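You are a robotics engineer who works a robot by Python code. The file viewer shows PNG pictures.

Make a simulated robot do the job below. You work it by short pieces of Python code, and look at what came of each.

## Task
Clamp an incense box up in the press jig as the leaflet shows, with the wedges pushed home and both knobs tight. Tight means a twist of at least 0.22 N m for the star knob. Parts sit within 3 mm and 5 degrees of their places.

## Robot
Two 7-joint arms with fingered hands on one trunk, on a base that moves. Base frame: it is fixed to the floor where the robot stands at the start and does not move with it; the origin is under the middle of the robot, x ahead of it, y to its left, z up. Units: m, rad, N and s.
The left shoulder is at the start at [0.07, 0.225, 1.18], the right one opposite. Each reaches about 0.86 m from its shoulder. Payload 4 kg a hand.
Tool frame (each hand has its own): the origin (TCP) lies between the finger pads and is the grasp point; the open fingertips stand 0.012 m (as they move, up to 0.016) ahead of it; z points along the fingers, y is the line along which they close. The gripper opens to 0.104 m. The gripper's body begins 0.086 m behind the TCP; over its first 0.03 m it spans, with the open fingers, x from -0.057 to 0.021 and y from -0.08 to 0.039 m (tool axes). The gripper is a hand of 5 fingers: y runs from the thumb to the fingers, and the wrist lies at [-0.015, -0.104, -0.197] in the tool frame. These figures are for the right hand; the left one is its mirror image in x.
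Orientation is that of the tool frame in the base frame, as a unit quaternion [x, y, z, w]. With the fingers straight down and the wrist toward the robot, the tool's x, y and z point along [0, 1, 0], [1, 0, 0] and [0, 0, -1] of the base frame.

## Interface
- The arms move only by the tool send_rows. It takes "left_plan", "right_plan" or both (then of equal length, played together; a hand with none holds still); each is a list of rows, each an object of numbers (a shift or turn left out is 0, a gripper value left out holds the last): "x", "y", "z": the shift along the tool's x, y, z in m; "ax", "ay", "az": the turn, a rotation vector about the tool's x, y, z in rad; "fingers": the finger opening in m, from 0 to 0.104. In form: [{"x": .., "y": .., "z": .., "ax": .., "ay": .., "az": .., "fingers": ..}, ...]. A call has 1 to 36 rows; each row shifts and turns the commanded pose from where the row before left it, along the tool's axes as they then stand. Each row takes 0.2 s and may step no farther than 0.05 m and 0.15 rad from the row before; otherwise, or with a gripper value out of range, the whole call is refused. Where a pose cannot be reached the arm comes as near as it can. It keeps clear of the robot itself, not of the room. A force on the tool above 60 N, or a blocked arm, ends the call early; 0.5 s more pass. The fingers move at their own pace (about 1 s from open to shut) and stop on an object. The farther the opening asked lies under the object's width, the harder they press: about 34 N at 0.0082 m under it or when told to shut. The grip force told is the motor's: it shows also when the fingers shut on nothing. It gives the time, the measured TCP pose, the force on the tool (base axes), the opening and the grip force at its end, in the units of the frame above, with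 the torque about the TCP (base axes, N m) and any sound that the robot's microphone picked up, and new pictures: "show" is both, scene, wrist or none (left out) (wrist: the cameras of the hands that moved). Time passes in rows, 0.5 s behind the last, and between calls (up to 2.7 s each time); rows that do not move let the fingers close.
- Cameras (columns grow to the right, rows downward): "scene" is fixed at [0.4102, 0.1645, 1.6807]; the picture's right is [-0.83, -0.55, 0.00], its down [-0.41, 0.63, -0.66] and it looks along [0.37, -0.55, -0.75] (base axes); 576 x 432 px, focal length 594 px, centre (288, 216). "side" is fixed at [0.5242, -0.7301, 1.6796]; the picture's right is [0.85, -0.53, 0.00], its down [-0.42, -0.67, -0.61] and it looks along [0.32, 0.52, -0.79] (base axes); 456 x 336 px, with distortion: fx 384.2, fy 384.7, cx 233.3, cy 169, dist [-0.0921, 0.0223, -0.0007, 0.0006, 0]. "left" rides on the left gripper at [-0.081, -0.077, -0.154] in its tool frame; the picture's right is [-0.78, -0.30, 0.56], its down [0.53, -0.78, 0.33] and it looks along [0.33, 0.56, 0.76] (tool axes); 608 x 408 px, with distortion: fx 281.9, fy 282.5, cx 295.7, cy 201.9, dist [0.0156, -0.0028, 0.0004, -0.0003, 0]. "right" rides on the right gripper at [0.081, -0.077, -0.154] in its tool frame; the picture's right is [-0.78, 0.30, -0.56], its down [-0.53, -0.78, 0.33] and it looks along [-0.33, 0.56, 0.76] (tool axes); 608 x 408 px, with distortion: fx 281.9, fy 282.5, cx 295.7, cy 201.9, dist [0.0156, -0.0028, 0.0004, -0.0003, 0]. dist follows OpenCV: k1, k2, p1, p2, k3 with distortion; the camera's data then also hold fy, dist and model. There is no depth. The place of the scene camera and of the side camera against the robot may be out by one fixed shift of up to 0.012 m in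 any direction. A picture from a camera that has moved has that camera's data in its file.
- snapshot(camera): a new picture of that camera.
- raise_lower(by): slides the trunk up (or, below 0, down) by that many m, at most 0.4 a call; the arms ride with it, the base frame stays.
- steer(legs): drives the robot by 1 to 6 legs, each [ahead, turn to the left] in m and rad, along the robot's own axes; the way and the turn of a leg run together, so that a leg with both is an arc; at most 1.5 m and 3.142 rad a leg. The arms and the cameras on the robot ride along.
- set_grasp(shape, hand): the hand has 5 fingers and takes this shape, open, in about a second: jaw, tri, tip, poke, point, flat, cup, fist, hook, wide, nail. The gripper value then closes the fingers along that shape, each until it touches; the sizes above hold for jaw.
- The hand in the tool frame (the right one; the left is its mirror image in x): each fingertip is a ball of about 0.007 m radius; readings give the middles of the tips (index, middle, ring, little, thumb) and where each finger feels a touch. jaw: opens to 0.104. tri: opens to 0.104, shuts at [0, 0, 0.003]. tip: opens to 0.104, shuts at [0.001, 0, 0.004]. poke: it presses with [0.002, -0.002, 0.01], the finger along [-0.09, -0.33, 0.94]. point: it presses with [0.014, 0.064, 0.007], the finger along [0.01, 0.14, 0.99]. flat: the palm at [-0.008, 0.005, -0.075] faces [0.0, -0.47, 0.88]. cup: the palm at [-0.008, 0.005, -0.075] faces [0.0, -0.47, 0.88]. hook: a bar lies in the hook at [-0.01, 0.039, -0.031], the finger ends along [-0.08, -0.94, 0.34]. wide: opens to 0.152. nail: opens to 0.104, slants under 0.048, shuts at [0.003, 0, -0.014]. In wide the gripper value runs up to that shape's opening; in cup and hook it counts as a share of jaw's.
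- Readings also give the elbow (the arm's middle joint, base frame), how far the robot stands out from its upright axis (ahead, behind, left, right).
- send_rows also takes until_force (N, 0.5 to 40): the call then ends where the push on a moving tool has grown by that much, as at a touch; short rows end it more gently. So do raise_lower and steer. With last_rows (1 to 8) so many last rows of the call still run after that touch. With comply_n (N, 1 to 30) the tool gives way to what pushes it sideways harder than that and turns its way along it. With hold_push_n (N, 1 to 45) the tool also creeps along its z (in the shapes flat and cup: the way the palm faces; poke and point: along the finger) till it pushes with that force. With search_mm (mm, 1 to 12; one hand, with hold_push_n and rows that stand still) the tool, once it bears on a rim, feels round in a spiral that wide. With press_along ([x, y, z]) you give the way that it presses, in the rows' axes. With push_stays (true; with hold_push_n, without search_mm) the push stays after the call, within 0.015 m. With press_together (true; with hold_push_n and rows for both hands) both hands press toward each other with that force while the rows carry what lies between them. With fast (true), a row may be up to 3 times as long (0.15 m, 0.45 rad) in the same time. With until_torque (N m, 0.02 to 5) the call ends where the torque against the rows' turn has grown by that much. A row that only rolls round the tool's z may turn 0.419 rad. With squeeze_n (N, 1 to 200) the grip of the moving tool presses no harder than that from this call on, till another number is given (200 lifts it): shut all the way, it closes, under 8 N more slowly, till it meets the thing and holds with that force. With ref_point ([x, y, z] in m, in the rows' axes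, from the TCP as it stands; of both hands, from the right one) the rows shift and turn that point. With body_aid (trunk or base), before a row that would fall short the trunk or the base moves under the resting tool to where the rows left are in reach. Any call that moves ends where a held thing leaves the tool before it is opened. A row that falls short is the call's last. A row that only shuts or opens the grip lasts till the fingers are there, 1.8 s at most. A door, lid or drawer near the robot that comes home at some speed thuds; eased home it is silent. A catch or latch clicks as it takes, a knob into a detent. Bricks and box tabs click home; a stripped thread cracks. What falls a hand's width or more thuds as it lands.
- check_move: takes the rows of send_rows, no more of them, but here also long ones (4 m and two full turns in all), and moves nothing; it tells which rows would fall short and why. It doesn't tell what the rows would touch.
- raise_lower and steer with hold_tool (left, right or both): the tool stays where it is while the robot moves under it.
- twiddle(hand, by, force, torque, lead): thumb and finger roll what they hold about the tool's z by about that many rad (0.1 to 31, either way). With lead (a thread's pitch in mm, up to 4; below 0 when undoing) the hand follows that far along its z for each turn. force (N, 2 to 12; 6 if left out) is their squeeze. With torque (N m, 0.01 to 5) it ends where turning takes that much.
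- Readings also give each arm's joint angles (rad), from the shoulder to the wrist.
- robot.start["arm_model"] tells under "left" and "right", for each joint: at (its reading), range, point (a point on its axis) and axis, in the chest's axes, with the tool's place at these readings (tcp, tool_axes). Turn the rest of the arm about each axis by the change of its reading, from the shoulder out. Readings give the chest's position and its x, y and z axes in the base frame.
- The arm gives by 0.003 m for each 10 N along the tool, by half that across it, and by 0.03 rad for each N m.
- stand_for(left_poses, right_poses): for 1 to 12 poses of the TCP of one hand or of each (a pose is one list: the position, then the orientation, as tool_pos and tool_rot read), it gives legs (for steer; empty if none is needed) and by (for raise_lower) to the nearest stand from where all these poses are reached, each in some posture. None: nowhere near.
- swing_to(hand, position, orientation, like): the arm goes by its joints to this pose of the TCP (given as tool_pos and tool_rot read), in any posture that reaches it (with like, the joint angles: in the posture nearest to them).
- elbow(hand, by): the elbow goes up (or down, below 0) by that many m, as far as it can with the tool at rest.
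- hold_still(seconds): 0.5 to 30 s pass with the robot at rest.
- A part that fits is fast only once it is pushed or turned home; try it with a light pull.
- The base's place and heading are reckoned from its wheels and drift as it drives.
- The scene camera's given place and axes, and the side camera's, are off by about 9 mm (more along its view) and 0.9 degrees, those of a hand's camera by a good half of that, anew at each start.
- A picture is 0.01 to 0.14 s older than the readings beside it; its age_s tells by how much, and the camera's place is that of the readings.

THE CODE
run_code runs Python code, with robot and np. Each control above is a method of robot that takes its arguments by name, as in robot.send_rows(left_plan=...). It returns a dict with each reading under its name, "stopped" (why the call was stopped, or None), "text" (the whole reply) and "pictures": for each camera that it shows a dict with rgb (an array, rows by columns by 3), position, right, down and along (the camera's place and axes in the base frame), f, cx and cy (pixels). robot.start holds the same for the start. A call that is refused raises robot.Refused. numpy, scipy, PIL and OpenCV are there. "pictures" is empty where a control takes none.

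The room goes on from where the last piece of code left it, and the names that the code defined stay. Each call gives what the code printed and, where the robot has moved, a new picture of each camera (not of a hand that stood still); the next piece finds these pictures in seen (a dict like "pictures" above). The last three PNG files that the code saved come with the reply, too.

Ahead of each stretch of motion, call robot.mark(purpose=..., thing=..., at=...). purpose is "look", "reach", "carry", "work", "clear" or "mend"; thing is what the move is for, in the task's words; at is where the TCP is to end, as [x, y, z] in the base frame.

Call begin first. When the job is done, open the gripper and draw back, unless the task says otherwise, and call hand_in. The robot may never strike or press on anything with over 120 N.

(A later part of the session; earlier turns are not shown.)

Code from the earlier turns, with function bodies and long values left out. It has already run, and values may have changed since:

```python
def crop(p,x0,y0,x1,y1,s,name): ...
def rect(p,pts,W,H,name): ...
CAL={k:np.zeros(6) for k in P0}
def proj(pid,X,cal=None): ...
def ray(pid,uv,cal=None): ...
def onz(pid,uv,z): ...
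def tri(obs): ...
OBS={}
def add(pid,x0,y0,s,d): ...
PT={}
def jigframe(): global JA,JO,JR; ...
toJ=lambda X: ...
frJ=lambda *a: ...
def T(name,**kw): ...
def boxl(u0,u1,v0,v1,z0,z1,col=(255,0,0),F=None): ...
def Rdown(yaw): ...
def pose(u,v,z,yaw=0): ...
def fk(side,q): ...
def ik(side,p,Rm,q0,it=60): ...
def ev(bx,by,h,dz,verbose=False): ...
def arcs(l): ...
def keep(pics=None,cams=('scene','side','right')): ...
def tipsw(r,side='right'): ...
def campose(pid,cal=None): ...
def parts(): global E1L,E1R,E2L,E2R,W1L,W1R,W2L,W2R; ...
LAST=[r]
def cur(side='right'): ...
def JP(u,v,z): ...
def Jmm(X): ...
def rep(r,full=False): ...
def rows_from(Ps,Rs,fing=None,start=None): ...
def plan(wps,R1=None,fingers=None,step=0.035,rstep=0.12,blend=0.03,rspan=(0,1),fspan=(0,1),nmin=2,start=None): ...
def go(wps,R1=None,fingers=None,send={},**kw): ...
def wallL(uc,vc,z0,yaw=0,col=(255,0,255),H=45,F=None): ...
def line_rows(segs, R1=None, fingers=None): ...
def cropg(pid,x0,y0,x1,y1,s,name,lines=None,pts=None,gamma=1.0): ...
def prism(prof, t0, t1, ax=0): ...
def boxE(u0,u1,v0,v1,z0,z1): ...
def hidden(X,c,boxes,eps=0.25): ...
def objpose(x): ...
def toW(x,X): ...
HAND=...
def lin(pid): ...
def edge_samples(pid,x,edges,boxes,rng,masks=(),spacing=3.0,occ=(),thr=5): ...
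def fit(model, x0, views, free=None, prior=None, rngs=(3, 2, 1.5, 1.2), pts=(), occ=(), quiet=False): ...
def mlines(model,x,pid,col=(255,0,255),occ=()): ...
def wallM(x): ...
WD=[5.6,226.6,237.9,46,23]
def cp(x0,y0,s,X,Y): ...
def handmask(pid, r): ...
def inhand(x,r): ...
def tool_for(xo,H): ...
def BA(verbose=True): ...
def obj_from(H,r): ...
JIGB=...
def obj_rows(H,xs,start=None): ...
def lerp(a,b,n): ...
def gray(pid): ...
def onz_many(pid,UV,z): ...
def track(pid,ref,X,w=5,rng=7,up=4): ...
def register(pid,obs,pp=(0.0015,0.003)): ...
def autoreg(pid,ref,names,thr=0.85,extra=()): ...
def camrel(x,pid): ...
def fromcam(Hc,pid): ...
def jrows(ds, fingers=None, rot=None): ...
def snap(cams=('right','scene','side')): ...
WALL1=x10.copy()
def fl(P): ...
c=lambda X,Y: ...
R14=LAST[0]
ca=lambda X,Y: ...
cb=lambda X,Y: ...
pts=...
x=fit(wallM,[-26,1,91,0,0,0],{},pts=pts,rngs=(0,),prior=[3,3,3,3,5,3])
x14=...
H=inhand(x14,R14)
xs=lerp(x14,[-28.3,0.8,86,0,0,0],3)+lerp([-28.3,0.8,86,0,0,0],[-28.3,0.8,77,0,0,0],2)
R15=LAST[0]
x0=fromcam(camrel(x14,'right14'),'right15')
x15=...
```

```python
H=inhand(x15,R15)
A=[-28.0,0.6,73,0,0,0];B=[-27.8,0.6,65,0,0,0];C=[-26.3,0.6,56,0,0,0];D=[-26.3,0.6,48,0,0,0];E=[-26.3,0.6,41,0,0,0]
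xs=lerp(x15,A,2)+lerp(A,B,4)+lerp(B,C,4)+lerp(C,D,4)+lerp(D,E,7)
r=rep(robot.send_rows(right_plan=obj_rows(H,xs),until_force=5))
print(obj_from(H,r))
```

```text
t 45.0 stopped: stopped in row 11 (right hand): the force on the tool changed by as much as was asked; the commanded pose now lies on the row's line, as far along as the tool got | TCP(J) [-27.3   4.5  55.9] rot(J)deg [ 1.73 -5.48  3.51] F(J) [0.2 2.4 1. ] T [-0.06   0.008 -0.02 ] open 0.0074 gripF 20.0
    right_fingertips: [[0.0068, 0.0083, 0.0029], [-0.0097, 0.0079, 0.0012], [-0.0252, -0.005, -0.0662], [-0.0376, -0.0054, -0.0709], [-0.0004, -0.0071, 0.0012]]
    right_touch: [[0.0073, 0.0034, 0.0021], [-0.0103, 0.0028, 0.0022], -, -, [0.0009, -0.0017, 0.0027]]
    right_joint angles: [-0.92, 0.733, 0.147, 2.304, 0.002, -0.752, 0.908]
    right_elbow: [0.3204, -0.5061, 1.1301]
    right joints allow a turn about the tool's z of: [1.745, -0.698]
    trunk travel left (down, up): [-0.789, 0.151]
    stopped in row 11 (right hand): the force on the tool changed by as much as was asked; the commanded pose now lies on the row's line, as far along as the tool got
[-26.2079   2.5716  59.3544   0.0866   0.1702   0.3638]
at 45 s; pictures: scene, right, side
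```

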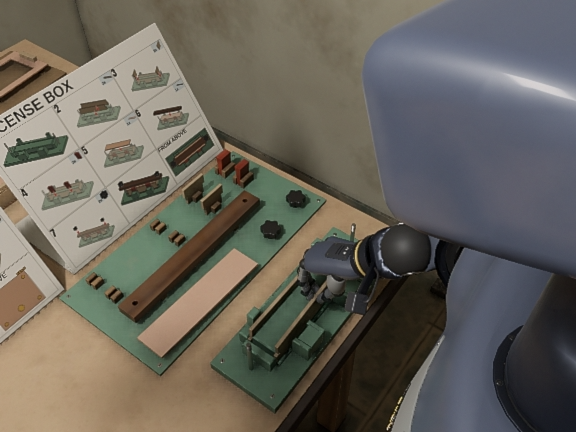

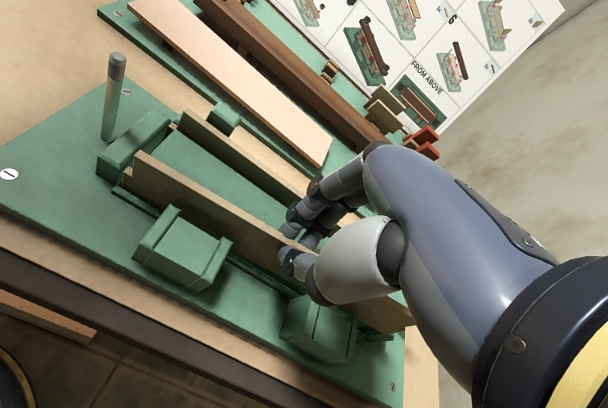

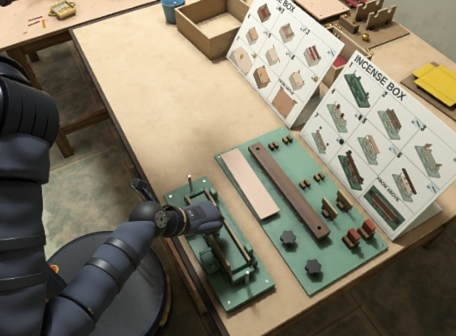

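```python
n=keep(); R16=LAST[0]
autoreg('right16','right15',['SL','J2','J4','BLL','BLR','T2'])
x0=fromcam(camrel(x15,'right15'),'right16'); print(x0)
x16=fit(wallM,x0+[0,0.5,0,-4.8,0,0],{'right16':[HAND],'scene16':[handmask('scene16',R16)],'side16':[handmask('side16',R16)]},rngs=(3,2,1.5,1.2),prior=[1,1,1,1,2,2],occ=JIGB)
for s in(1,-1): print(Jmm(toW(x16,[[0,s*119,-46],[0,s*119,-23]])))
cropg('right16',90,120,200,240,12,'a.png',lines=mlines(wallM,x16,'right16',occ=JIGB),gamma=0.7)
cropg('right16',320,280,430,360,14,'b.png',lines=mlines(wallM,x16,'right16',occ=JIGB),gamma=0.6)
cropg('side16',195,235,265,300,18,'c.png',lines=mlines(wallM,x16,'side16',occ=JIGB),gamma=0.7)
```

```text
kept ['scene16', 'side16', 'right16']
[('SL', 0.99), ('J2', 0.96), ('BLL', 0.96), ('BLR', 0.91), ('T2', 0.86)]
reg right16 shift(J,mm) [ 0.1  0.3 -0.5] rot mrad [ 0.6  0.5 -2.6] res [0.1 0.2 0.4 0.5 0.2]
[-26.2862   1.5274  59.0398   0.07     0.1264   0.3901]
fit [-26.63   2.61  59.2   -6.35  -0.    -0.31] 
   sd [0.12 0.19 0.2  0.14 0.13 0.08] {'right16': 170, 'scene16': 45, 'side16': 31} med res px 0.08
[[-26.0023 115.7894   0.3171]
 [-25.9969 118.3338  23.1759]]
[[ -27.2694 -120.7464   26.6457]
 [ -27.264  -118.2021   49.5045]]
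at 45 s; pictures: a.png, b.png, c.png
```

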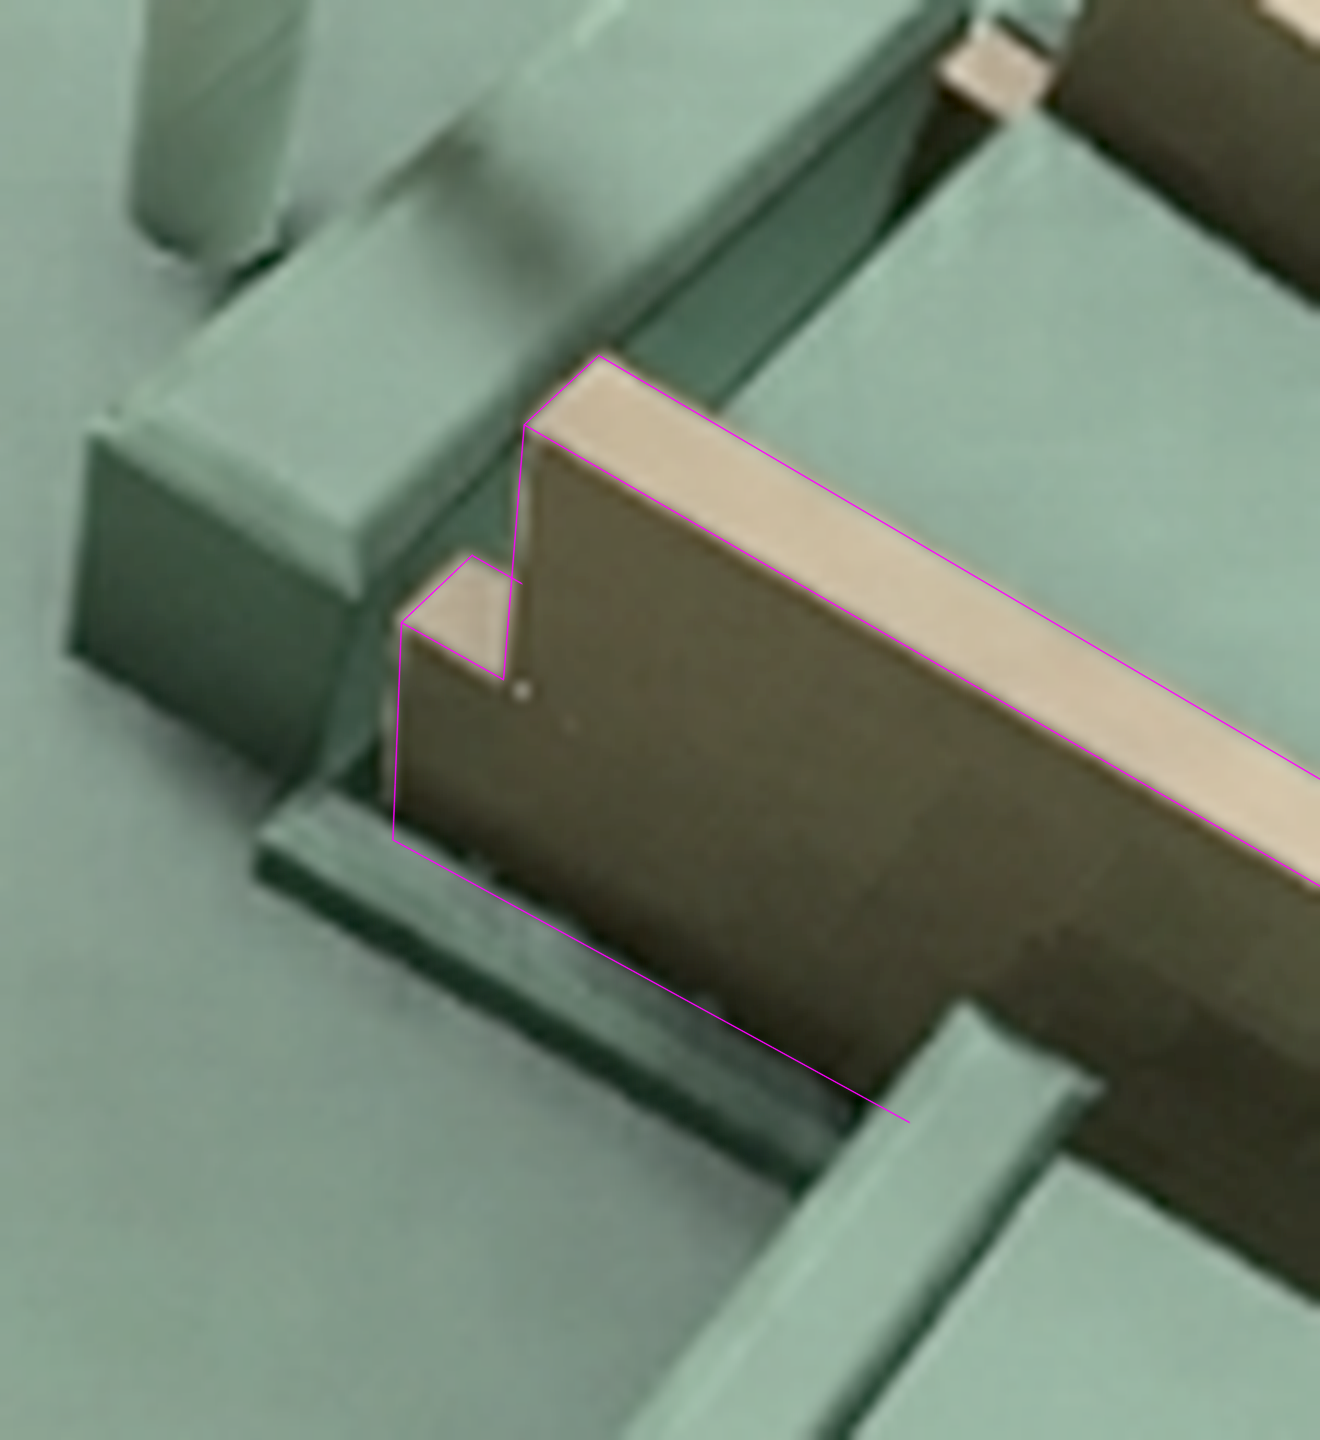

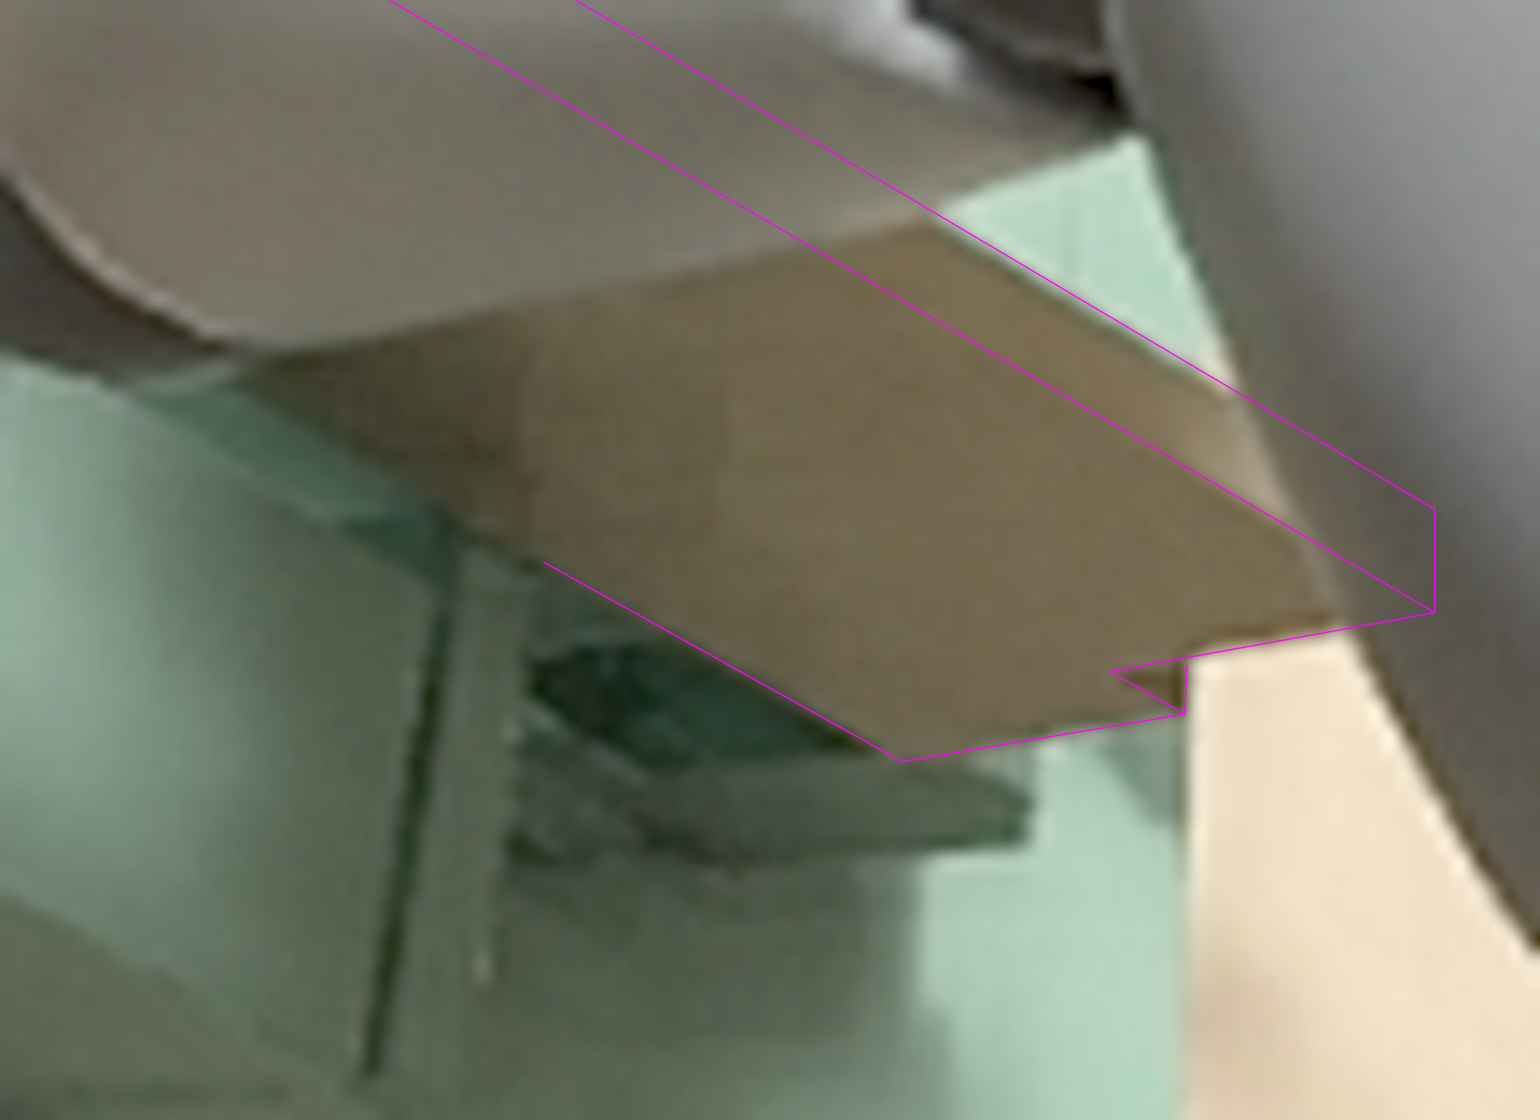

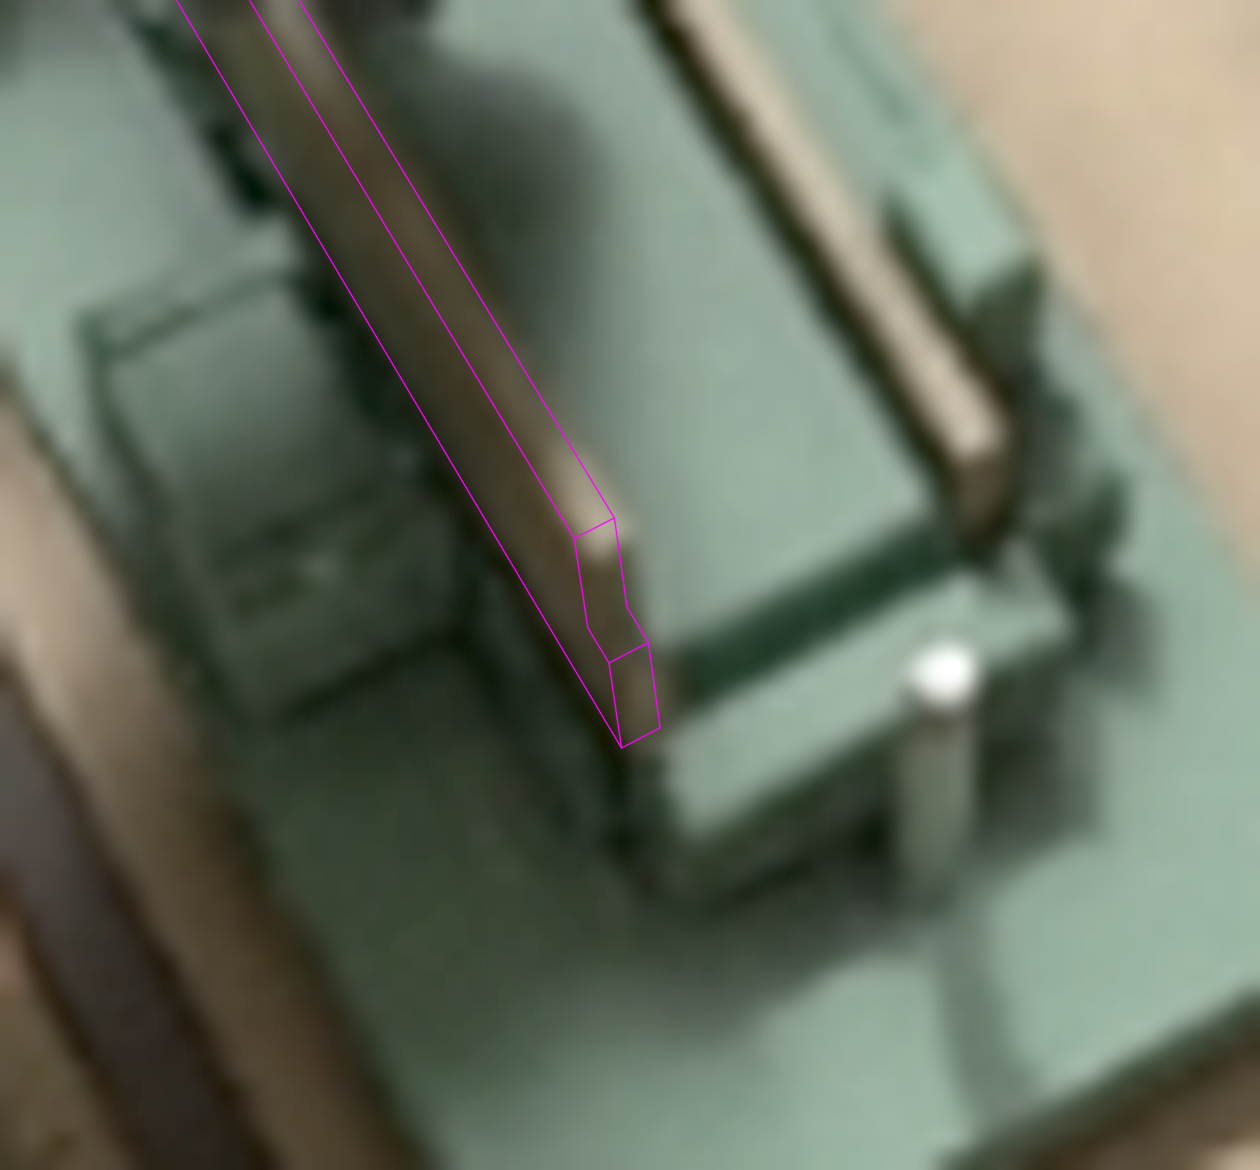

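```python
ds=[[0.1,1.0,0.3],[0.1,1.0,0],[0,1.0,0],[0,0.4,-0.7],[0,0,-1.2],[0,-0.3,-1.5],[0,-0.5,-1.5],[0,-0.6,-1.5],[0,-0.6,-1.5],[0,-0.6,-1.5],[0,-0.6,-1.5],[0,-0.6,-1.5],[0,-0.4,-1]]+[[0,-0.1,-1]]*5
r=rep(robot.send_rows(right_plan=jrows(ds),until_force=7))
```

```text
t 48.9 stopped: stopped in row 17 (right hand): the force on the tool changed by as much as was asked; the commanded pose now lies on the row's line, as far along as the tool got | TCP(J) [-27.9   2.2  42.4] rot(J)deg [ 1.97 -5.4   3.35] F(J) [-1.5  1.1  0.5] T [ 0.019  0.021 -0.06 ] open 0.007 gripF 19.8
    right_fingertips: [[0.0068, 0.0083, 0.0029], [-0.0066, 0.008, 0.0028], [-0.0252, -0.005, -0.0662], [-0.0376, -0.0054, -0.0709], [-0.0004, -0.0071, 0.0012]]
    right_touch: [[0.0067, 0.0038, 0.0016], [-0.0075, 0.0024, 0.0024], -, -, [0.0005, -0.0017, 0.0019]]
    right_joint angles: [-0.899, 0.712, 0.124, 2.262, -0.014, -0.723, 0.902]
    right_elbow: [0.318, -0.4998, 1.1236]
    right joints allow a turn about the tool's z of: [1.571, -0.698]
    trunk travel left (down, up): [-0.789, 0.151]
    stopped in row 17 (right hand): the force on the tool changed by as much as was asked; the commanded pose now lies on the row's line, as far along as the tool got
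at 49 s; pictures: scene, right, side
```

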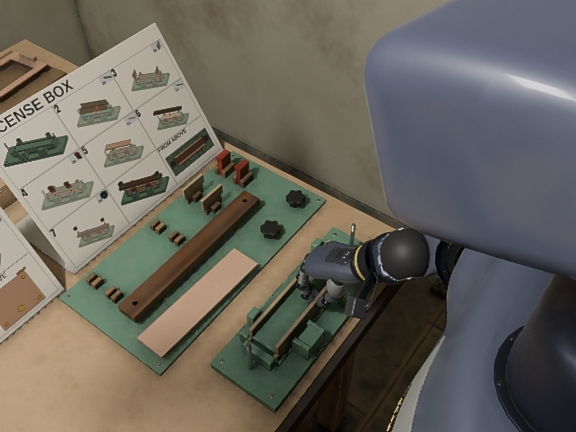

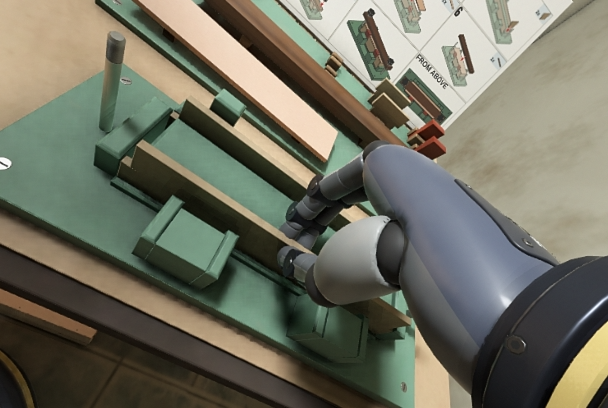

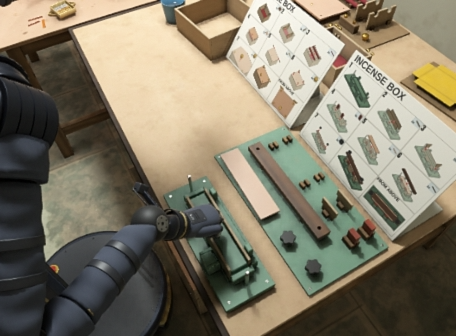

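```python
n=keep(); R17=LAST[0]
autoreg('right17','right16',['SL','J4','BLL','BLR','J1'])
x17=fit(wallM,[-26.3,0.8,46,0,0,0],{'right17':[HAND],'scene17':[handmask('scene17',R17)],'side17':[handmask('side17',R17)]},rngs=(2.5,1.5,1.2),prior=[1,1,2,1,2,2],occ=JIGB+[(-35,-30,-120,120,0,4)])
cropg('right17',85,90,420,350,4.8,'a.png',lines=mlines(wallM,x17,'right17',occ=JIGB),gamma=0.7)
ED=[5.6,57.5,46,46,23]
def endM(x):
    return wallM(np.r_[x[:6],x[6:11] if len(x)>6 else ED])
occT=[(207,247,-139,200,6,20),(272,281,-95,-75,-11,3),(322,331,-95,-75,-11,3),(281.5,287.5,-113,-56,-11,35),(195,201,-170,67,-11,35)]
xe1=fit(endM,[284.4,-84.6,35.5,0,0,0]+ED,{'scene0':[],'side0':[],'right1':[],'right0':[],'scene17':[],'side17':[]},rngs=(1.5,1.2),prior=[2,2,1,0.3,1,1,0.1,2,2,0.3,0.5],occ=occT[:3]+occT[4:])
xe2=fit(endM,[334.5,-84.5,35.5,0,0,0]+ED,{'scene0':[],'side0':[],'right1':[],'right0':[],'scene17':[],'side17':[]},rngs=(1.5,1.2),prior=[2,2,1,0.3,1,1,0.1,2,2,0.3,0.5],occ=occT)
cropg('right1',255,220,315,275,20,'b.png',lines=mlines(endM,xe1,'right1')+mlines(endM,xe2,'right1'),gamma=0.7)
```

```text
kept ['scene17', 'side17', 'right17']
[('SL', 0.99), ('J4', 0.88), ('BLL', 0.99), ('BLR', 0.99)]
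reg right17 shift(J,mm) [-0.7  0.2  0.7] rot mrad [ 0.6  0.  -1.3] res [0.1 0.  0.1 0. ]
fit [-26.31   0.87  46.73  -0.62   1.45  -0.25] 
   sd [0.13 0.17 0.21 0.15 0.36 0.09] {'right17': 147, 'scene17': 35, 'side17': 19} med res px 0.06
fit [284.46 -85.05  35.55  -0.02  -0.81  -0.23   6.13  57.46  46.19  46.02  23.  ] 
   sd [0.32 0.29 0.46 0.28 0.6  0.44 0.25 0.69 0.68 0.3  0.5 ] {'scene0': 21, 'side0': 18, 'right1': 21, 'right0': 17, 'scene17': 21, 'side17': 18} med res px 0.1
fit [334.37 -85.08  35.23   0.03  -0.61  -0.1    5.62  57.53  45.85  45.99  23.  ] 
   sd [0.38 0.29 0.52 0.29 0.64 0.47 0.1  0.66 0.69 0.29 0.5 ] {'scene0': 20, 'side0': 13, 'right1': 20, 'right0': 14, 'scene17': 20, 'side17': 13} med res px 0.13
at 49 s; pictures: a.png, b.png
```

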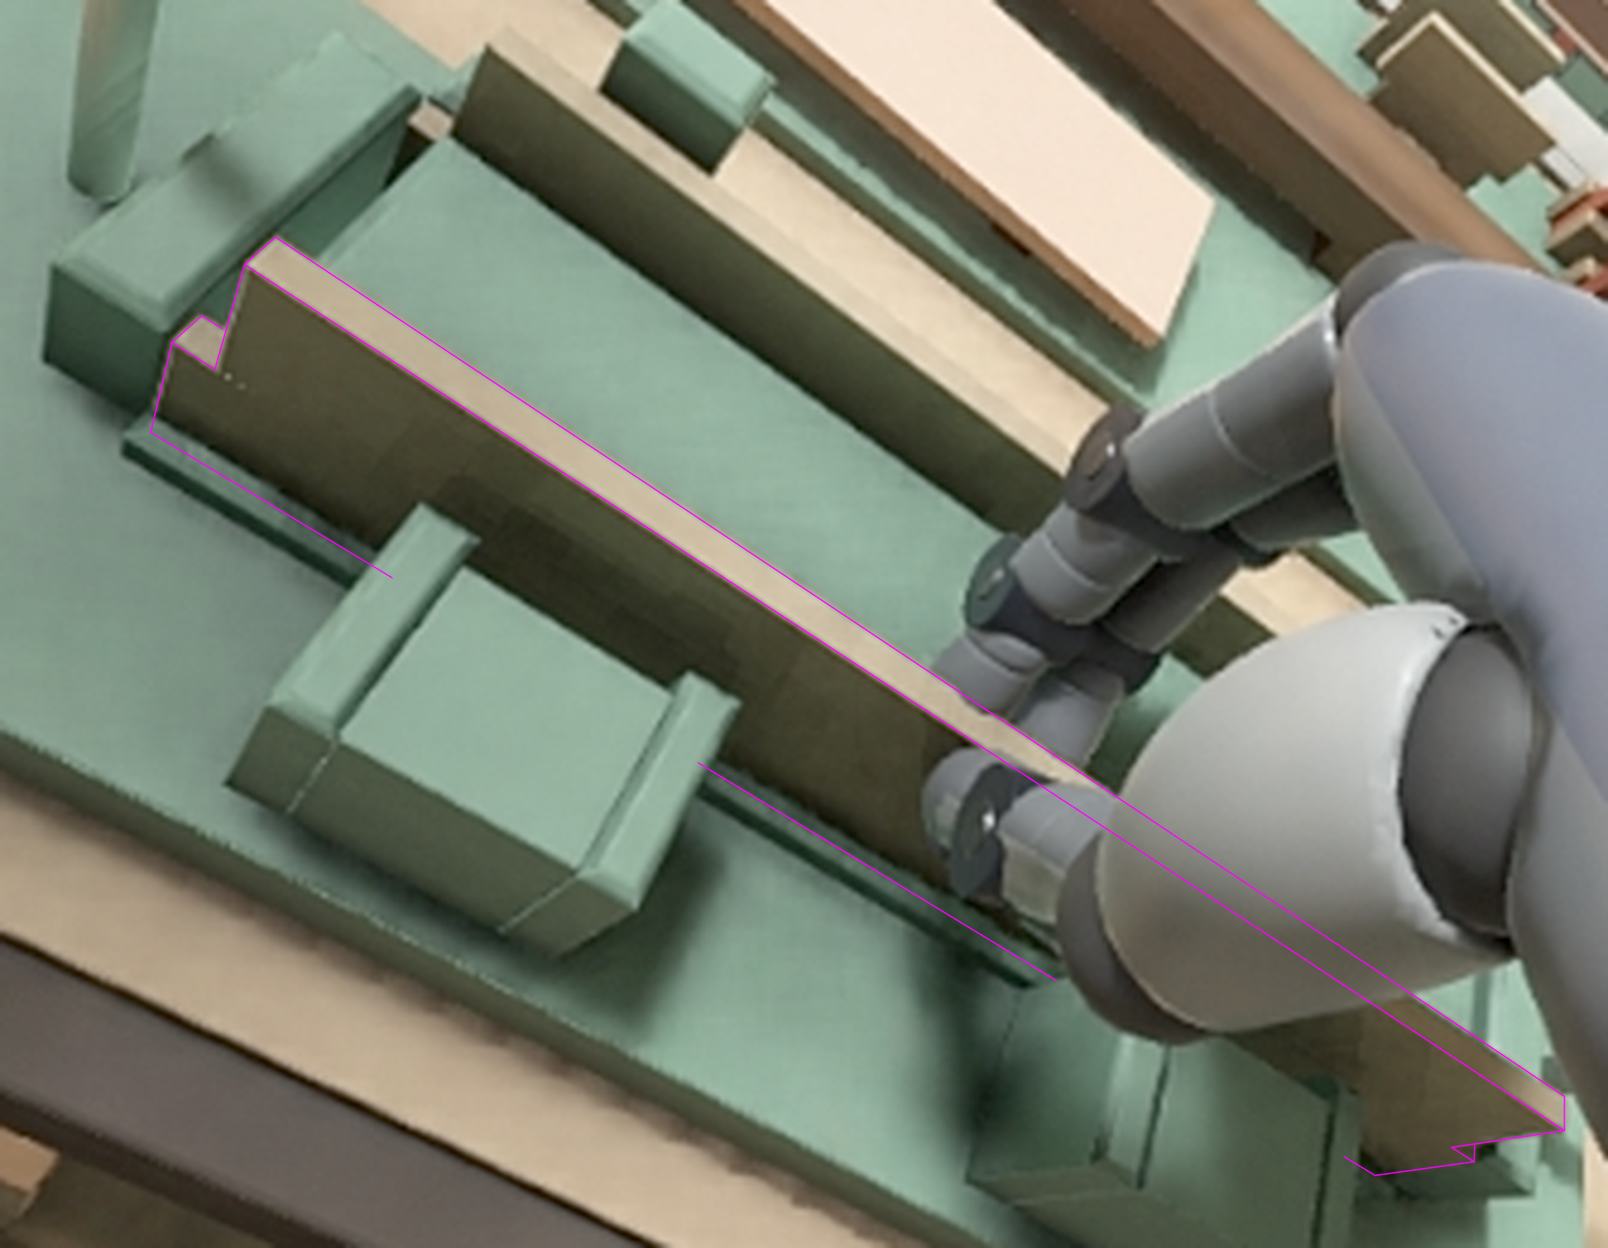

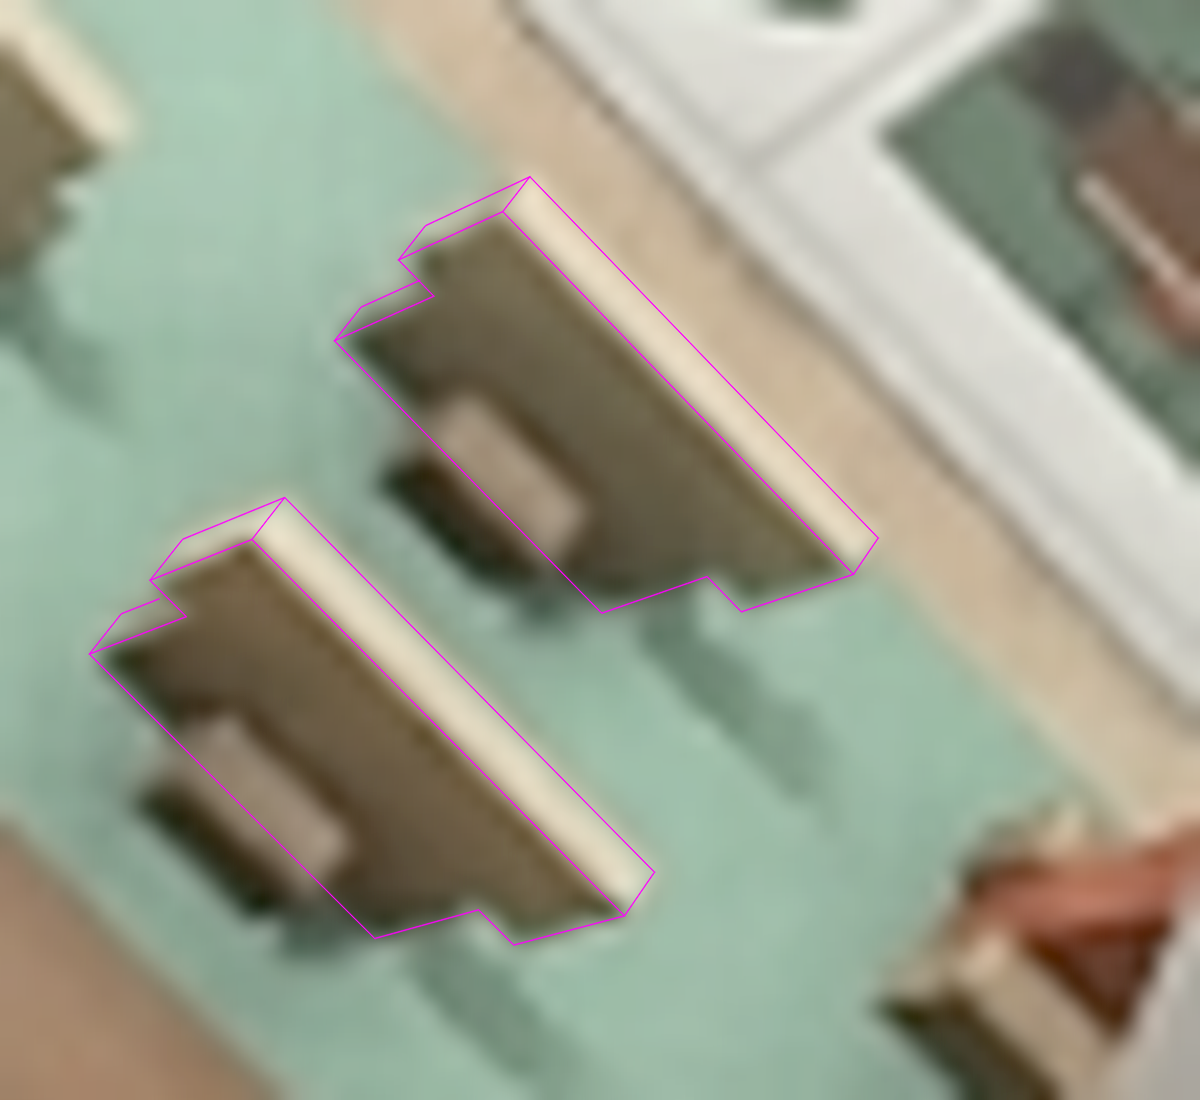

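```python
xx=fit(wallM,np.r_[x17,WD],{'right17':[HAND],'scene17':[handmask('scene17',R17)],'side17':[handmask('side17',R17)]},rngs=(1.5,1.2),prior=[1,1,2,1,2,2,0.2,2,2,0.1,0.3],occ=JIGB+[(-35,-29.5,-120,120,-1,5)])
xx=fit(wallM,np.r_[x15,WD],{'right15':[HAND],'scene15':[handmask('scene15',R15)],'side15':[handmask('side15',R15)]},rngs=(1.5,1.2),prior=[1,1,2,1,2,2,0.2,2,2,0.3,0.3],occ=JIGB)
lv=[-26.3,0.87,46,0,0,0]
cropg('right17',330,280,430,360,16,'b.png',lines=mlines(wallM,lv,'right17',occ=JIGB),gamma=0.6)
cropg('side17',195,235,265,300,18,'c.png',lines=mlines(wallM,lv,'side17',occ=JIGB)+mlines(wallM,[26.4,0.87,46,0,0,0],'side17',occ=JIGB),gamma=0.7)
cropg('right17',330,280,430,360,16,'a.png',gamma=0.5)
```

```text
fit [-26.02   0.4   46.3   -0.48   1.38  -0.15   5.65 227.58 239.37  46.    22.97] 
   sd [0.19 0.42 0.3  0.21 0.52 0.14 0.06 0.75 0.82 0.1  0.28] {'right17': 146, 'scene17': 34, 'side17': 20} med res px 0.05
fit [-27.94   0.58  76.66   0.29   0.2    0.49   5.61 227.74 239.38  46.01  23.05] 
   sd [0.18 0.32 0.28 0.14 0.19 0.09 0.05 0.6  0.54 0.26 0.21] {'right15': 207, 'scene15': 48, 'side15': 29} med res px 0.06
at 49 s; pictures: b.png, c.png, a.png
```

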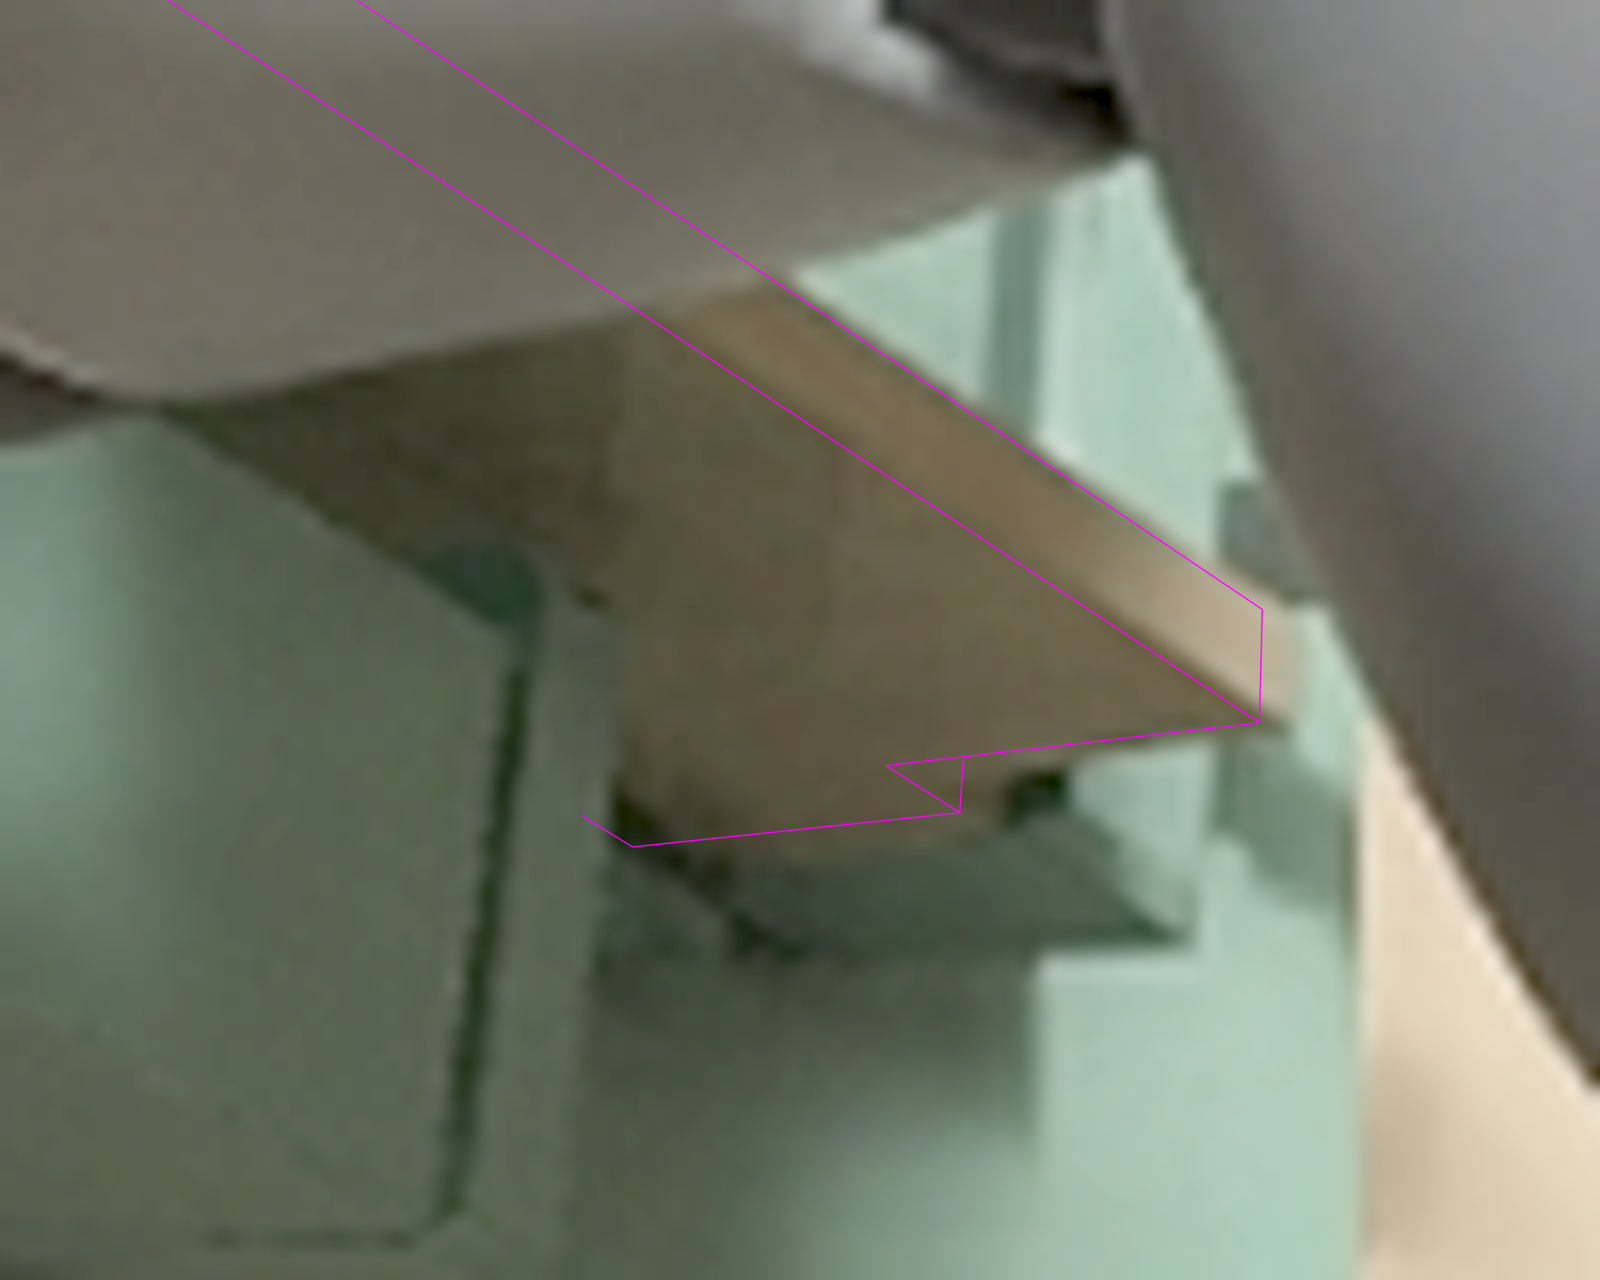

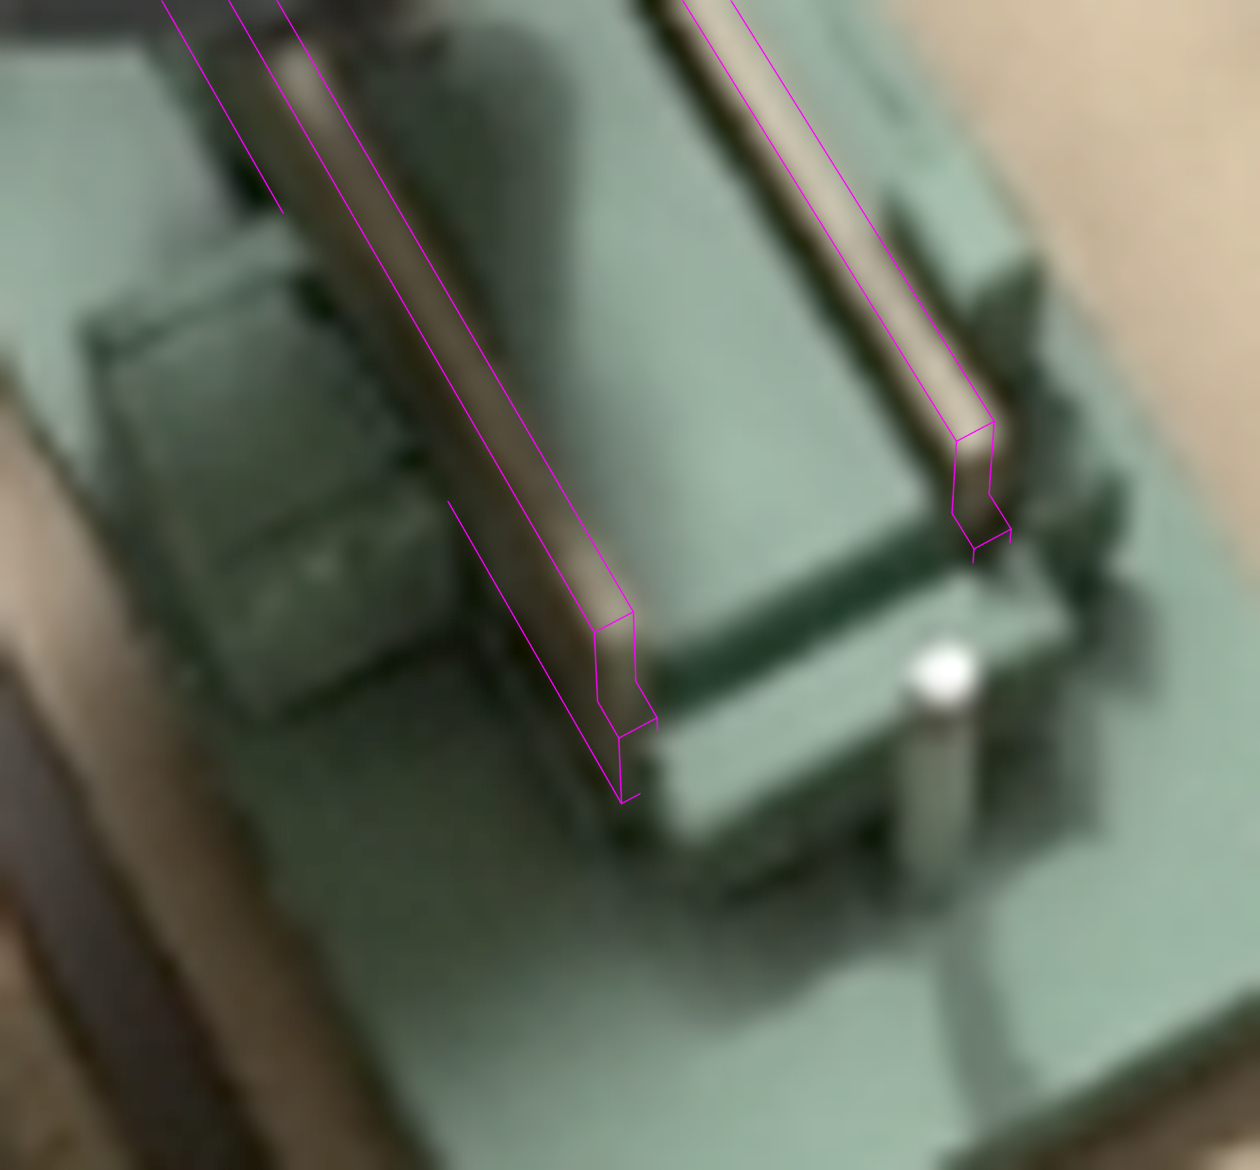

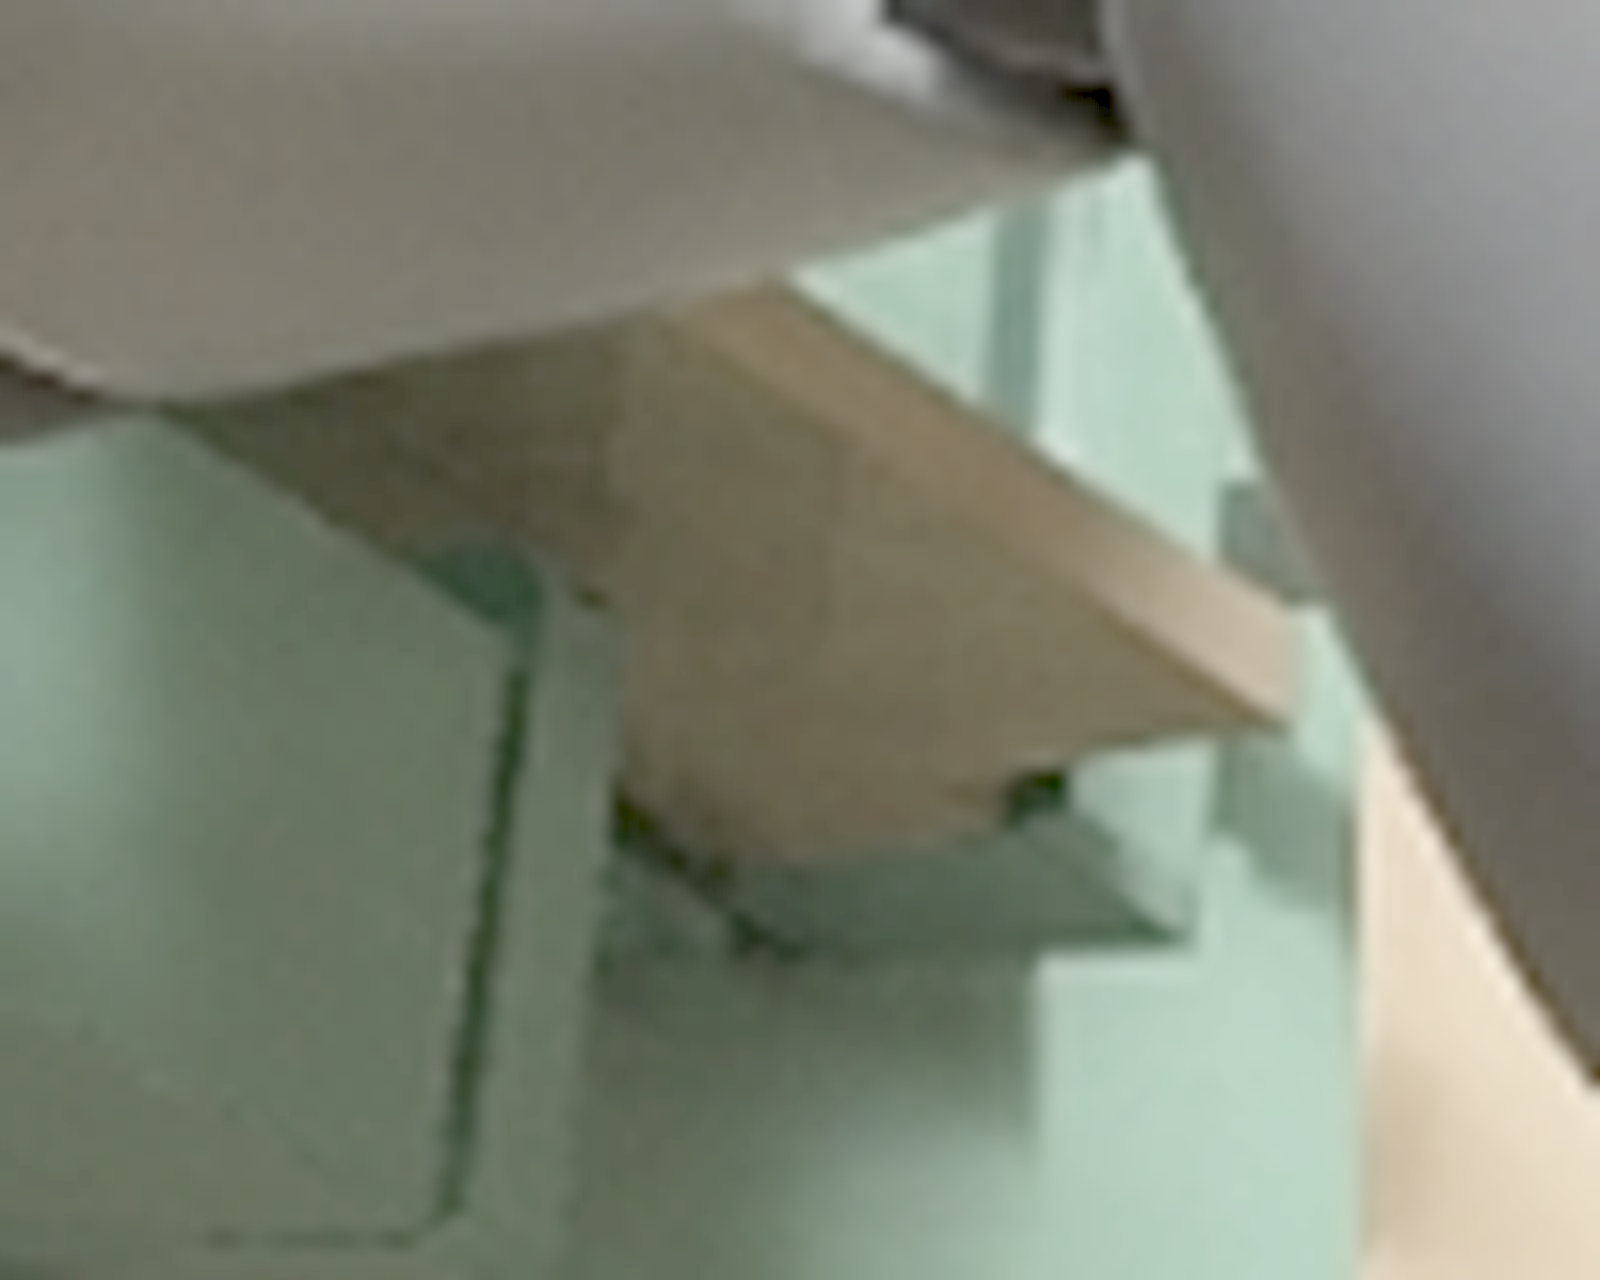

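```python
WD=[5.6,227.7,239.4,46,23]
ds=[[-0.5,0,0.3],[-0.4,0,0]]+[[0,0,-0.8]]*7
r=rep(robot.send_rows(right_plan=jrows(ds,rot=[[0,-1.3,0.8],[0,-1.3,0.8]]),until_force=7,show='both'))
n=keep(r['pictures']); R18=r
```

```text
t 51.1 stopped: stopped in row 9 (right hand): the force on the tool changed by as much as was asked; the commanded pose now lies on the row's line, as far along as the tool got | TCP(J) [-27.5   2.5  42.6] rot(J)deg [ 1.46 -8.25  4.65] F(J) [-0.4  0.1  2.4] T [ 0.019  0.021 -0.01 ] open 0.0075 gripF 20.6
    right_fingertips: [[0.0064, 0.01, 0.0025], [-0.0092, 0.0083, 0.0029], [-0.0252, -0.005, -0.0662], [-0.0376, -0.0054, -0.0709], [-0.0004, -0.0071, 0.0012]]
    right_touch: [[0.0072, 0.0043, 0.0018], [-0.0085, 0.0029, 0.0022], -, -, [-0.001, -0.0019, 0.0016]]
    right_joint angles: [-0.92, 0.672, 0.129, 2.255, -0.075, -0.656, 0.888]
    right_elbow: [0.3036, -0.4949, 1.1216]
    right joints allow a turn about the tool's z of: [1.222, -0.698]
    trunk travel left (down, up): [-0.789, 0.151]
    stopped in row 9 (right hand): the force on the tool changed by as much as was asked; the commanded pose now lies on the row's line, as far along as the tool got
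kept ['scene18', 'right18']
at 51 s; pictures: scene, side
```

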